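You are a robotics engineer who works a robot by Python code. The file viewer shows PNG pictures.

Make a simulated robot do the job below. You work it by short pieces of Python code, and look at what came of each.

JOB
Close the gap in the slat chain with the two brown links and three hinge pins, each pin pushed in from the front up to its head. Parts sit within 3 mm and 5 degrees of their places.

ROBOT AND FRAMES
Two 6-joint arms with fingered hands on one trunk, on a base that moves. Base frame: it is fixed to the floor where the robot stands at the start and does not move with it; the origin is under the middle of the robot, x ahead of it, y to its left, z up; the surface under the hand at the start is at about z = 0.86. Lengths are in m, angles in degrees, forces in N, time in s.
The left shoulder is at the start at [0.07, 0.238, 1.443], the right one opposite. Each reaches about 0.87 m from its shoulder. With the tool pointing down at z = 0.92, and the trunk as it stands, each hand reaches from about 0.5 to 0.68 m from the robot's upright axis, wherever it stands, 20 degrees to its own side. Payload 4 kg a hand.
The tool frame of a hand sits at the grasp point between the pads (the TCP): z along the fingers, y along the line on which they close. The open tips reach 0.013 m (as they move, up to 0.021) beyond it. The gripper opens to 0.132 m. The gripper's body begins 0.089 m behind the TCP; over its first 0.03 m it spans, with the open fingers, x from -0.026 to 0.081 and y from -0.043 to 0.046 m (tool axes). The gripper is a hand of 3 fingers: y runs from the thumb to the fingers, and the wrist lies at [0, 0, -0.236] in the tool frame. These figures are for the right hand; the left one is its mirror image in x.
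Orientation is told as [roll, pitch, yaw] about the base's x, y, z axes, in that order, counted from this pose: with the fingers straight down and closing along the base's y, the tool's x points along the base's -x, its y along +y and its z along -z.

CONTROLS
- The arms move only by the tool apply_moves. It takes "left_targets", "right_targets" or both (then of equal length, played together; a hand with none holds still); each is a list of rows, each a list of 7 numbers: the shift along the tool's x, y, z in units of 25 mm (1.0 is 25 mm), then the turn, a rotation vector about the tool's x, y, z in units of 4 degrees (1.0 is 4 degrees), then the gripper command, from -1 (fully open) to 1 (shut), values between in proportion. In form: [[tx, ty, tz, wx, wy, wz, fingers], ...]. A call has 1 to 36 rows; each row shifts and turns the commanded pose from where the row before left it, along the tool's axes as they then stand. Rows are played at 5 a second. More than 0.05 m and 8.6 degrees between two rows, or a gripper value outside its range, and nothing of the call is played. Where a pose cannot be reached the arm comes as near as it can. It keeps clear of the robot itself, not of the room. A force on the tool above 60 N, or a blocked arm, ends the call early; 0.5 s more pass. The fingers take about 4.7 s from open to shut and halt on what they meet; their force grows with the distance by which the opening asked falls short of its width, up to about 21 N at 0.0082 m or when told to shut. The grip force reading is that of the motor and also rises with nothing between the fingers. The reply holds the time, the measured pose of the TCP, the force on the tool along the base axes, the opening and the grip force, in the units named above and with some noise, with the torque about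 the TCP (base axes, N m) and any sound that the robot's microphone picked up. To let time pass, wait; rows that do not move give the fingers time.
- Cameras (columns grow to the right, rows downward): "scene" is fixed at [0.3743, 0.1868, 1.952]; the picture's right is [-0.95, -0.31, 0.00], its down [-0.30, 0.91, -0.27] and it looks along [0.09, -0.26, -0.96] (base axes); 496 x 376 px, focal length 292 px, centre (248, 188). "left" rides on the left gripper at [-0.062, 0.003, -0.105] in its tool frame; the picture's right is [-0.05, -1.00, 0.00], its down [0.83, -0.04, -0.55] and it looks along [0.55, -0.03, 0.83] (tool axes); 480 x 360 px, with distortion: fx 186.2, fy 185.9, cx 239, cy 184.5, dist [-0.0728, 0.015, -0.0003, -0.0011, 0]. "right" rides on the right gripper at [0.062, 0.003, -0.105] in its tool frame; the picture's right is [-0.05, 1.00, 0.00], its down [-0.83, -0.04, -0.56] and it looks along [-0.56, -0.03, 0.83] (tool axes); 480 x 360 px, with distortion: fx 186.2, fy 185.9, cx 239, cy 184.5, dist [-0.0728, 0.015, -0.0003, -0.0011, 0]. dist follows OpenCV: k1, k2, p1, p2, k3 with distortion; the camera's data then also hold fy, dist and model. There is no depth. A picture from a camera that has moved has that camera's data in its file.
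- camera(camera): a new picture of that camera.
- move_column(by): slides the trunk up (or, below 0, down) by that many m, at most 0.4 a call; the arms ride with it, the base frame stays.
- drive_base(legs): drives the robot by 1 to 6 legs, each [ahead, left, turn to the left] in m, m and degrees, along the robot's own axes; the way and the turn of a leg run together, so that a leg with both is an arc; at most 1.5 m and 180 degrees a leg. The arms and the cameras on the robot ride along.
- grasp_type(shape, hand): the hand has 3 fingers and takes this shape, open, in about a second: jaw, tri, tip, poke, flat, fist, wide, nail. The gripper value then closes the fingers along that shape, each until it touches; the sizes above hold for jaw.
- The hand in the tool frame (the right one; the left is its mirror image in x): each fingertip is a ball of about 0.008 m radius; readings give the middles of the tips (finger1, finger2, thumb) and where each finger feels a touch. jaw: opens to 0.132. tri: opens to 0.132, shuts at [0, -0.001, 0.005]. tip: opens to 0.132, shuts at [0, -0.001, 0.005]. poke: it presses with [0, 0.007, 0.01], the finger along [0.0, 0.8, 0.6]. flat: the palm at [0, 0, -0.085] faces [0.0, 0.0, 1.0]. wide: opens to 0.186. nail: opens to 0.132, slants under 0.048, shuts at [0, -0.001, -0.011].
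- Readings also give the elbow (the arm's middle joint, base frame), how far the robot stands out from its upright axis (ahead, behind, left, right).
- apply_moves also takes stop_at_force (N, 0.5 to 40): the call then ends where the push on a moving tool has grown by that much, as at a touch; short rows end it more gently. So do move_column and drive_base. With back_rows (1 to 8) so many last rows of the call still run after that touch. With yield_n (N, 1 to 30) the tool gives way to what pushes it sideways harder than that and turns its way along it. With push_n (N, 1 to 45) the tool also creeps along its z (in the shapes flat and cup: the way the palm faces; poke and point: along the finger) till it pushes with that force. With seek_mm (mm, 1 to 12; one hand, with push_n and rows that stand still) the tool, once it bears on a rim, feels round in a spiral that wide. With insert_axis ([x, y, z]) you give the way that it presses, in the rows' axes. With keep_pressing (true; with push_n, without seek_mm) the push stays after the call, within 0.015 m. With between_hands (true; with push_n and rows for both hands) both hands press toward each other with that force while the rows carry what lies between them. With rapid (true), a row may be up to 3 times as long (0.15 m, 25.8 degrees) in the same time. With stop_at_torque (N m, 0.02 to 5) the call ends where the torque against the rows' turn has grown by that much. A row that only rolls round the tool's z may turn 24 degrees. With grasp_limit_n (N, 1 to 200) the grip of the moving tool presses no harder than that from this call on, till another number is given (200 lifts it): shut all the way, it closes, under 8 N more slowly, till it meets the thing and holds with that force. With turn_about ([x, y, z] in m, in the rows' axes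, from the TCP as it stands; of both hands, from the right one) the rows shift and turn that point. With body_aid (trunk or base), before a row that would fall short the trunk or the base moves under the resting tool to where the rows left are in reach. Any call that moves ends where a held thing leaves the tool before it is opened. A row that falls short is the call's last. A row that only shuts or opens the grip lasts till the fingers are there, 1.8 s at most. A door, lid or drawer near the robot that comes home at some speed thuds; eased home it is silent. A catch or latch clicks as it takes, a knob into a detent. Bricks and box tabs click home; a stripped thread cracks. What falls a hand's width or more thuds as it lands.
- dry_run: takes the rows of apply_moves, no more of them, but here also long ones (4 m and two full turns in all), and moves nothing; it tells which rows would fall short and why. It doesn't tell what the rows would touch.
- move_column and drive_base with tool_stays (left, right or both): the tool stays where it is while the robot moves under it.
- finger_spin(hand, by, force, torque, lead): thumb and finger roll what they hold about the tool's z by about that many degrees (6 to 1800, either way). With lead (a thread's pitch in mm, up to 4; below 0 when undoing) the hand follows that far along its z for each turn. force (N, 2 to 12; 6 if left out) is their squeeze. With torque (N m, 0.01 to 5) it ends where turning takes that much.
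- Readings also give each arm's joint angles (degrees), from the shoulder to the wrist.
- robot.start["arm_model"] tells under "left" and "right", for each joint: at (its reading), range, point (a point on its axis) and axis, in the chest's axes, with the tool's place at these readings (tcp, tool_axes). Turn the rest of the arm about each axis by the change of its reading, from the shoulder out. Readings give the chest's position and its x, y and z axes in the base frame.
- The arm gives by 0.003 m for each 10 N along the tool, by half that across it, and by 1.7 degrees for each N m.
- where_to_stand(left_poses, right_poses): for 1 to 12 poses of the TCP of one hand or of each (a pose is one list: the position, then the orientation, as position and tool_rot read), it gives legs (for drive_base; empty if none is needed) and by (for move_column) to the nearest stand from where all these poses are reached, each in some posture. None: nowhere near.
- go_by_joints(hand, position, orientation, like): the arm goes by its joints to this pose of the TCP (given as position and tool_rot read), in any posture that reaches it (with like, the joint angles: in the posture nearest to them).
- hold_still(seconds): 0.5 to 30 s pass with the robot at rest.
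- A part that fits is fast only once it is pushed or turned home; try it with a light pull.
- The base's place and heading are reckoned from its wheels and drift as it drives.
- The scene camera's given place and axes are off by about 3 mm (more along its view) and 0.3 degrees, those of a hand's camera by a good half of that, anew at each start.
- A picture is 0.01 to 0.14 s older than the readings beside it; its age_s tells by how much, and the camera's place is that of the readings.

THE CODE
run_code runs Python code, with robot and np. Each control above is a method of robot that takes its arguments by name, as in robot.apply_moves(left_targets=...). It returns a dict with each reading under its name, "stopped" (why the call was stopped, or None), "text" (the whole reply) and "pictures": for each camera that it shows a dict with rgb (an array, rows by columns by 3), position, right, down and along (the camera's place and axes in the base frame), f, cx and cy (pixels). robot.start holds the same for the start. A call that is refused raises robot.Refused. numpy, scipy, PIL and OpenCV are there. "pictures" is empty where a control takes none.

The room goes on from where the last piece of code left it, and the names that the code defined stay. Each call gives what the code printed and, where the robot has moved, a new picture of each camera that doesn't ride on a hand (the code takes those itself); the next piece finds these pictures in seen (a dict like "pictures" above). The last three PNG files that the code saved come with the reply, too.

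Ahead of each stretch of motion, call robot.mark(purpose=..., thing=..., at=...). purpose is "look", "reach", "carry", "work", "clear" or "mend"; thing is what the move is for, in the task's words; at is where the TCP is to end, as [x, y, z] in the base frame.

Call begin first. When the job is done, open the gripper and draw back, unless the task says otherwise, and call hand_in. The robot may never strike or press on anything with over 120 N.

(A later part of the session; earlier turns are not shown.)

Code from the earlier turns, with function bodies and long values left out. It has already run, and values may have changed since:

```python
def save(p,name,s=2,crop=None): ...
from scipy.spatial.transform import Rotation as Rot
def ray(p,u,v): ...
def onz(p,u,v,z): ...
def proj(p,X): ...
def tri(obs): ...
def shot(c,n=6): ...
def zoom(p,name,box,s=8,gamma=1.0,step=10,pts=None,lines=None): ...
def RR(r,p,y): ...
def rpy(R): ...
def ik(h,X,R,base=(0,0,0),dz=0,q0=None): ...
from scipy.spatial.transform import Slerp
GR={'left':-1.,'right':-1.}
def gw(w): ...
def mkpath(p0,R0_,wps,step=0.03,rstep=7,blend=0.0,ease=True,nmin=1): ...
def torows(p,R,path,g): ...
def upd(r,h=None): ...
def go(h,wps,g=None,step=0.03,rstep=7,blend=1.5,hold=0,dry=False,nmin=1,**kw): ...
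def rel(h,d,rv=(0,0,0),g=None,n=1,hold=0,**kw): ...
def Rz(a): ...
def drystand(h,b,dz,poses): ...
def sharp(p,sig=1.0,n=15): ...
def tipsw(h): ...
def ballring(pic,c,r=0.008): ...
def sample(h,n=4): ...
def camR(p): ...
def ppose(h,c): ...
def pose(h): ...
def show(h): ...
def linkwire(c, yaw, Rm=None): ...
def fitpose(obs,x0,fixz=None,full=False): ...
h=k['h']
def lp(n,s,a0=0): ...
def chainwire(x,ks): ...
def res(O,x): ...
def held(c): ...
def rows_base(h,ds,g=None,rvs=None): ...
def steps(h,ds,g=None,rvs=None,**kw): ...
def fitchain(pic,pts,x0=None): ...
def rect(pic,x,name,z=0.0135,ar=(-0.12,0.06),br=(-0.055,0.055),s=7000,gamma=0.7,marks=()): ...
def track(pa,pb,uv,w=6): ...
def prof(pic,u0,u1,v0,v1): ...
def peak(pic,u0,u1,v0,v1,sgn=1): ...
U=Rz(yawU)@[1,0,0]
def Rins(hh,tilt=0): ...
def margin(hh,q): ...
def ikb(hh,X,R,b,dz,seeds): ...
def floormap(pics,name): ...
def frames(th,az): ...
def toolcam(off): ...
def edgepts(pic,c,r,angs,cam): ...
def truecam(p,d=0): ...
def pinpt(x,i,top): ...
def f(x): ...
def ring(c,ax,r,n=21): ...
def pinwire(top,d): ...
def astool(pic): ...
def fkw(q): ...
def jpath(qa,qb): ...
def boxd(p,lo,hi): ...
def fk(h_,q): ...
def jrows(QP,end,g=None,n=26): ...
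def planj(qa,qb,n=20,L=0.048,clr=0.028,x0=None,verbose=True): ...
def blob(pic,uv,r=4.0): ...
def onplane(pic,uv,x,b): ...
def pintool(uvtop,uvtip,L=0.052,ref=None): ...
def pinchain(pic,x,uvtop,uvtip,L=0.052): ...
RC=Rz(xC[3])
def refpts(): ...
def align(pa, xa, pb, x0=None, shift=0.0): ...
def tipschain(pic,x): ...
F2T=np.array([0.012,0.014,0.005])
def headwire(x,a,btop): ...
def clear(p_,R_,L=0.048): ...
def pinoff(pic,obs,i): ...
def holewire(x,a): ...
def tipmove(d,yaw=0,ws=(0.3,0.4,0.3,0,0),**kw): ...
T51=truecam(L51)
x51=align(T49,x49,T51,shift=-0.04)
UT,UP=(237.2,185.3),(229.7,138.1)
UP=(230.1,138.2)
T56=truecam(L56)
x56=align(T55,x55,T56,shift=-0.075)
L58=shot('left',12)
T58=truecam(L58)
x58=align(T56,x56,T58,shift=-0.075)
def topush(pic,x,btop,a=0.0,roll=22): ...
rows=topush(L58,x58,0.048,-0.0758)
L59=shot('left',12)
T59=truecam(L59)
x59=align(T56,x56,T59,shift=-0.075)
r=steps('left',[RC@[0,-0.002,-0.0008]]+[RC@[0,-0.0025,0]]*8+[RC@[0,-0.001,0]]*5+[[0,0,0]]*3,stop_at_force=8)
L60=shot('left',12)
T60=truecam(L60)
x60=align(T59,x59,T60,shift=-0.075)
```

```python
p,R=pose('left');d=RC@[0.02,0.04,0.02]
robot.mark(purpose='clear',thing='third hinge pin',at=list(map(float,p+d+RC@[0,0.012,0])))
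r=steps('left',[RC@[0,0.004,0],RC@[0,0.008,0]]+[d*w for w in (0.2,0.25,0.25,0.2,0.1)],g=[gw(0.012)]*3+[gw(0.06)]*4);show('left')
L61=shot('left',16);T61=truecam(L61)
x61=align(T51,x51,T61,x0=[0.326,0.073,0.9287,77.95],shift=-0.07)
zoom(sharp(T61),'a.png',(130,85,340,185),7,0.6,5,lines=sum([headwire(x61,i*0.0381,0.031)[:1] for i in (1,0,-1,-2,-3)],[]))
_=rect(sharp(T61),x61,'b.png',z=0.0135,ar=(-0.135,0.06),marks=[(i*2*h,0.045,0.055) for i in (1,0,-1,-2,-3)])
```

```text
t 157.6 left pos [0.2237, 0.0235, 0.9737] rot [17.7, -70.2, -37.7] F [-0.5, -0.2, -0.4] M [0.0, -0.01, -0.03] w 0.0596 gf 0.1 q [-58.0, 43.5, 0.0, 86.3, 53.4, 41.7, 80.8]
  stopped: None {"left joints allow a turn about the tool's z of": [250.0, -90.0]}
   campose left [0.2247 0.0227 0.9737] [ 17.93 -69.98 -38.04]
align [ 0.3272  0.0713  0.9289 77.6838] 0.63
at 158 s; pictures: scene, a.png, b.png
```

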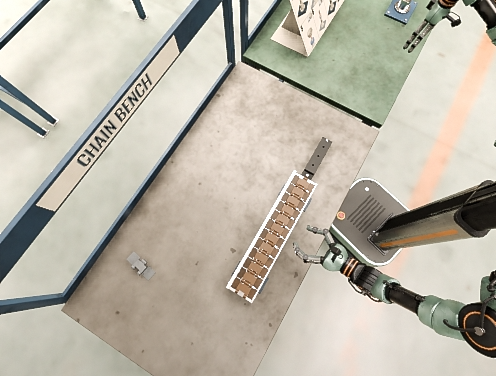

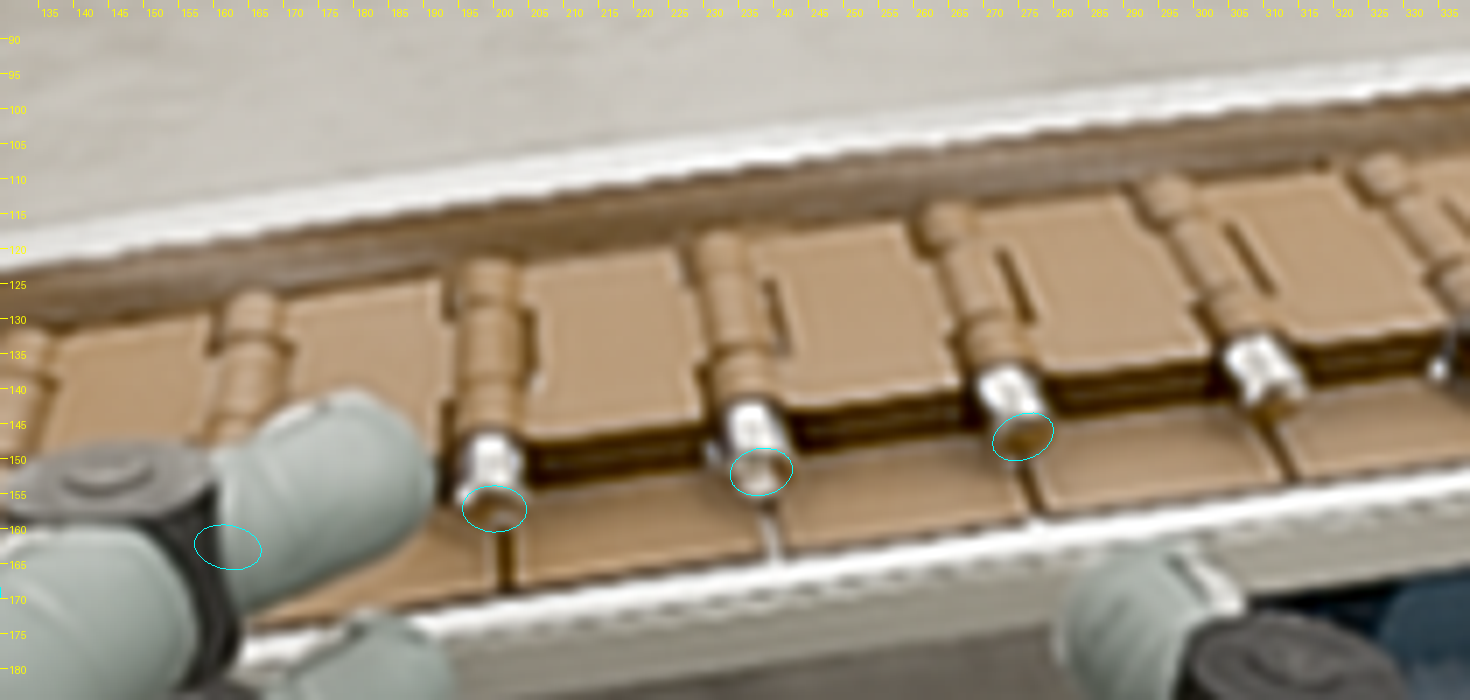

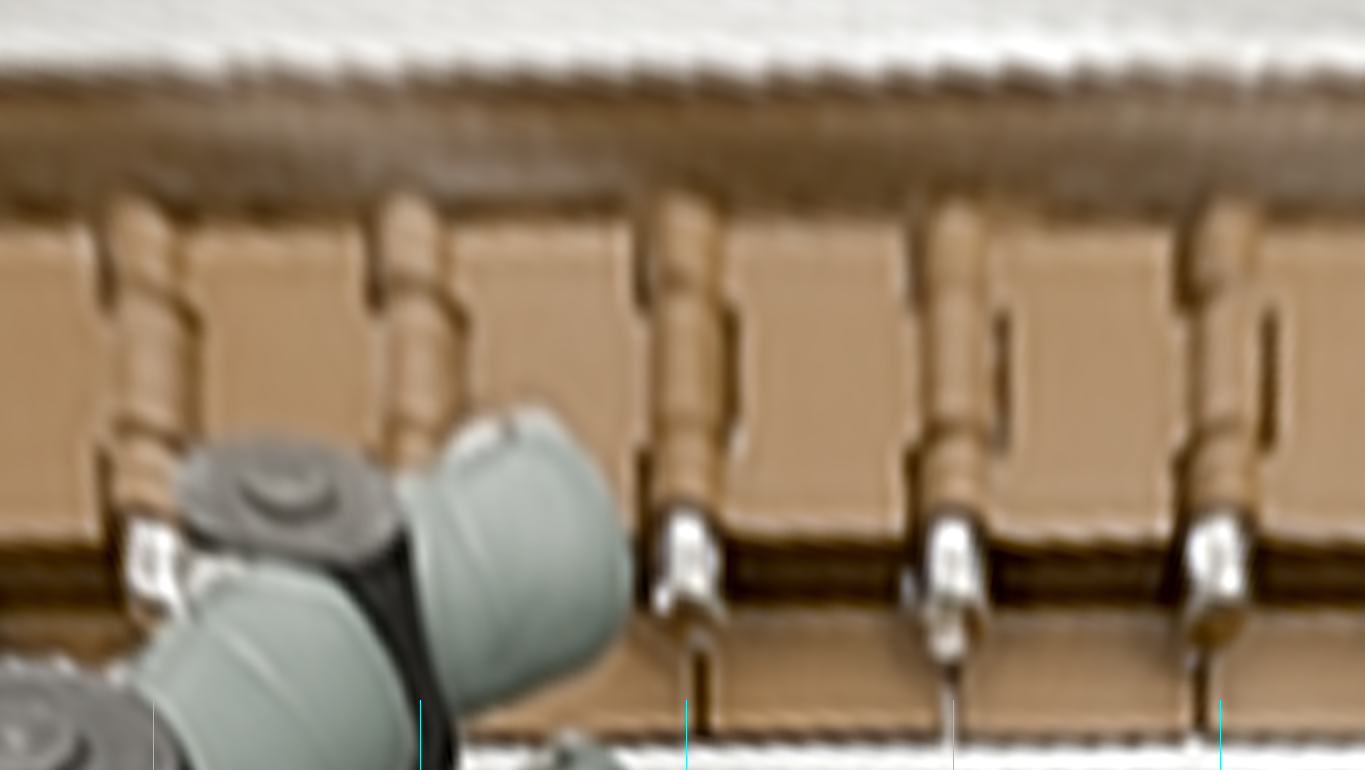

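```python
p,R=pose('left');d=RC@[0.0,0.03,0.005]
robot.mark(purpose='clear',thing='slat chain',at=list(map(float,p+d)))
r=steps('left',[d/12]*12,g=-1.0);print(r['text'][-200:])
L62=shot('left',16);T62=truecam(L62)
x62=align(T61,x61,T62,shift=-0.05)
zoom(sharp(T62),'a.png',(115,80,320,170),7,0.6,5,lines=sum([headwire(x62,i*0.0381,0.031)[:1] for i in (1,0,-1,-2,-3)],[]))
_=rect(sharp(T62),x62,'b.png',z=0.0135,ar=(-0.135,0.06),marks=[(i*2*h,0.045,0.055) for i in (1,0,-1,-2,-3)])
S2=shot('scene',8);zoom(S2,'c.png',(115,125,345,315),5,1.2)
```

```text
t 160.5 left pos [0.1941, 0.0303, 0.9787] rot [17.7, -70.2, -37.7] F [0.1, -0.1, -0.3] M [-0.02, -0.01, 0.0] w 0.1313 gf 0.1 q [-62.2, 42.7, 0.0, 87.6, 53.2, 45.2, 80.4]
  stopped: None {"left joints allow a turn about the tool's z of": [250.0, -90.0]}
 [-0.2406, -0.3281, -27.9]
stands out: [0.509, 0.253, 0.605, 0.433]
chest position: [-0.239, -0.3273, 1.4834]
chest axes: [[0.8819, -0.4714, -0.0008], [0.4714, 0.8819, -0.0005], [0.0009, 0.0001, 1.0]]
align [ 0.3273  0.0729  0.9285 77.717 ] 0.48
at 161 s; pictures: scene, a.png, b.png, c.png
```

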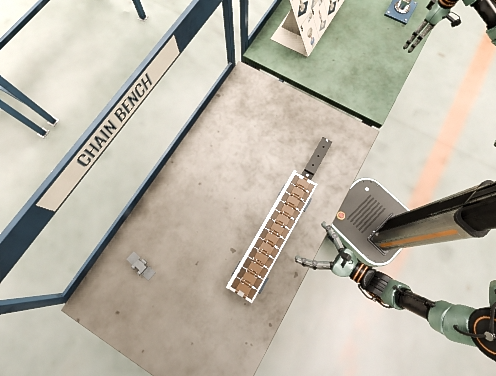

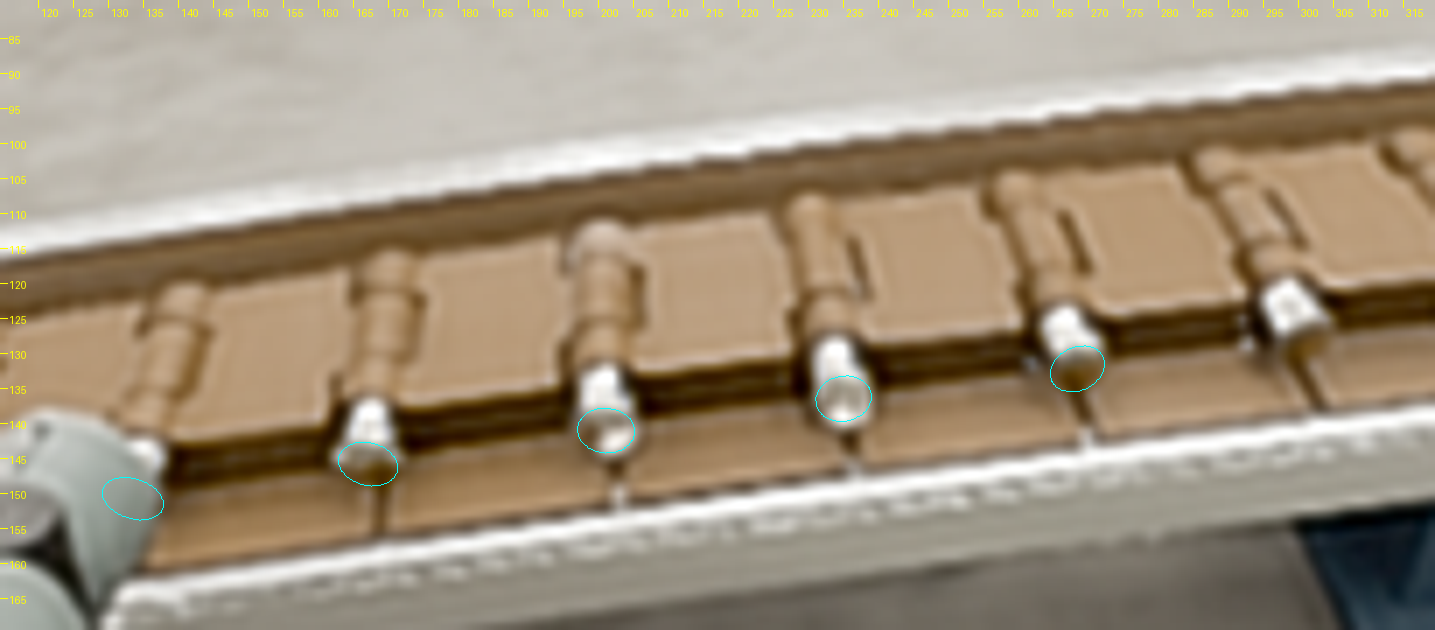

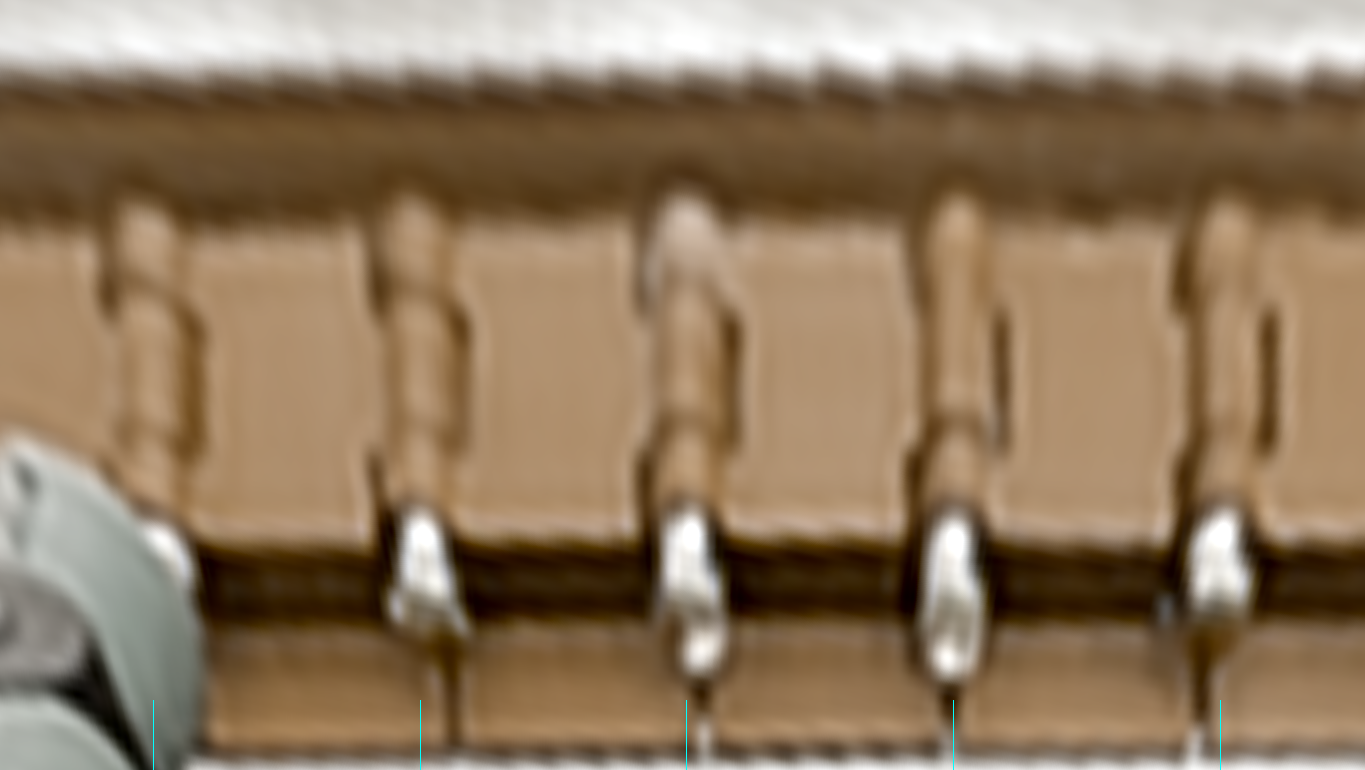

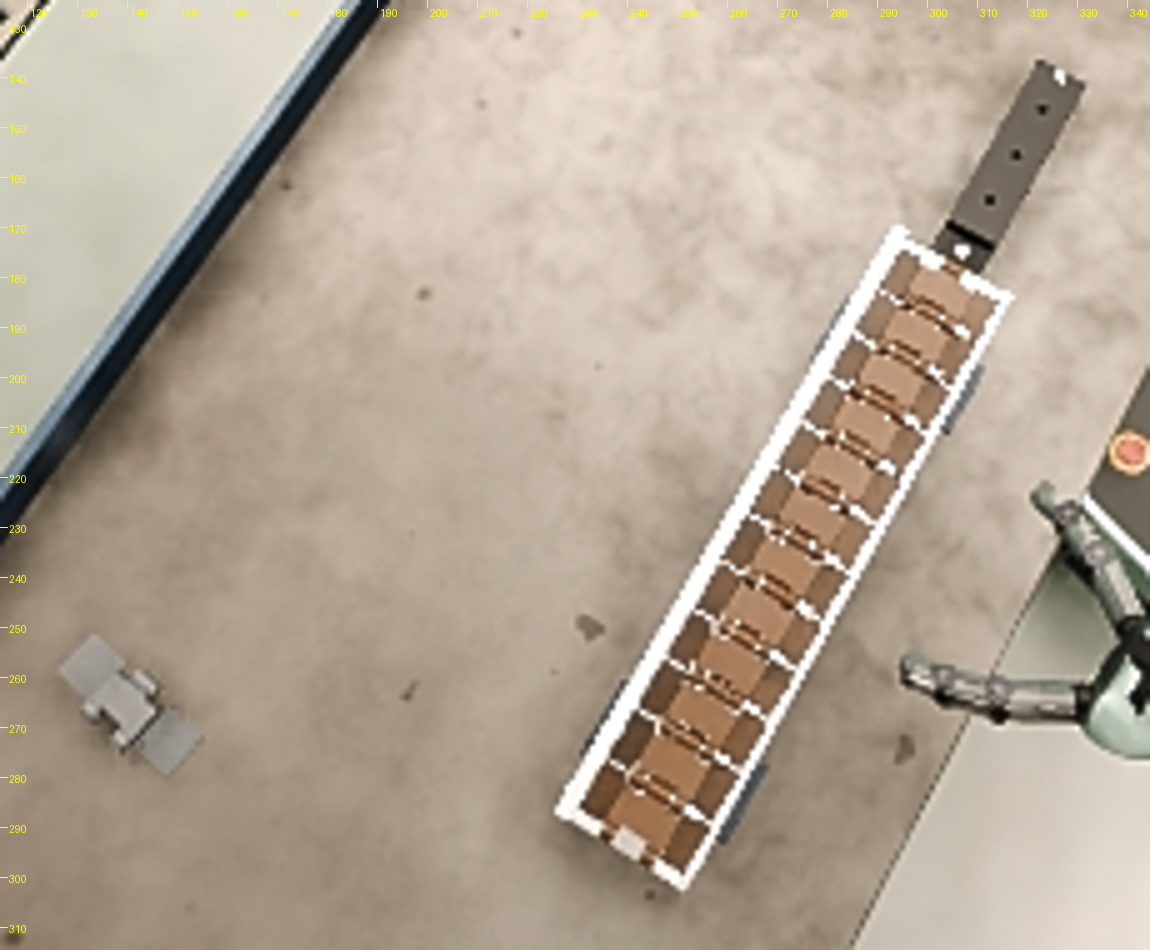

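Request:
hand_in()

```text
Handed in.
```

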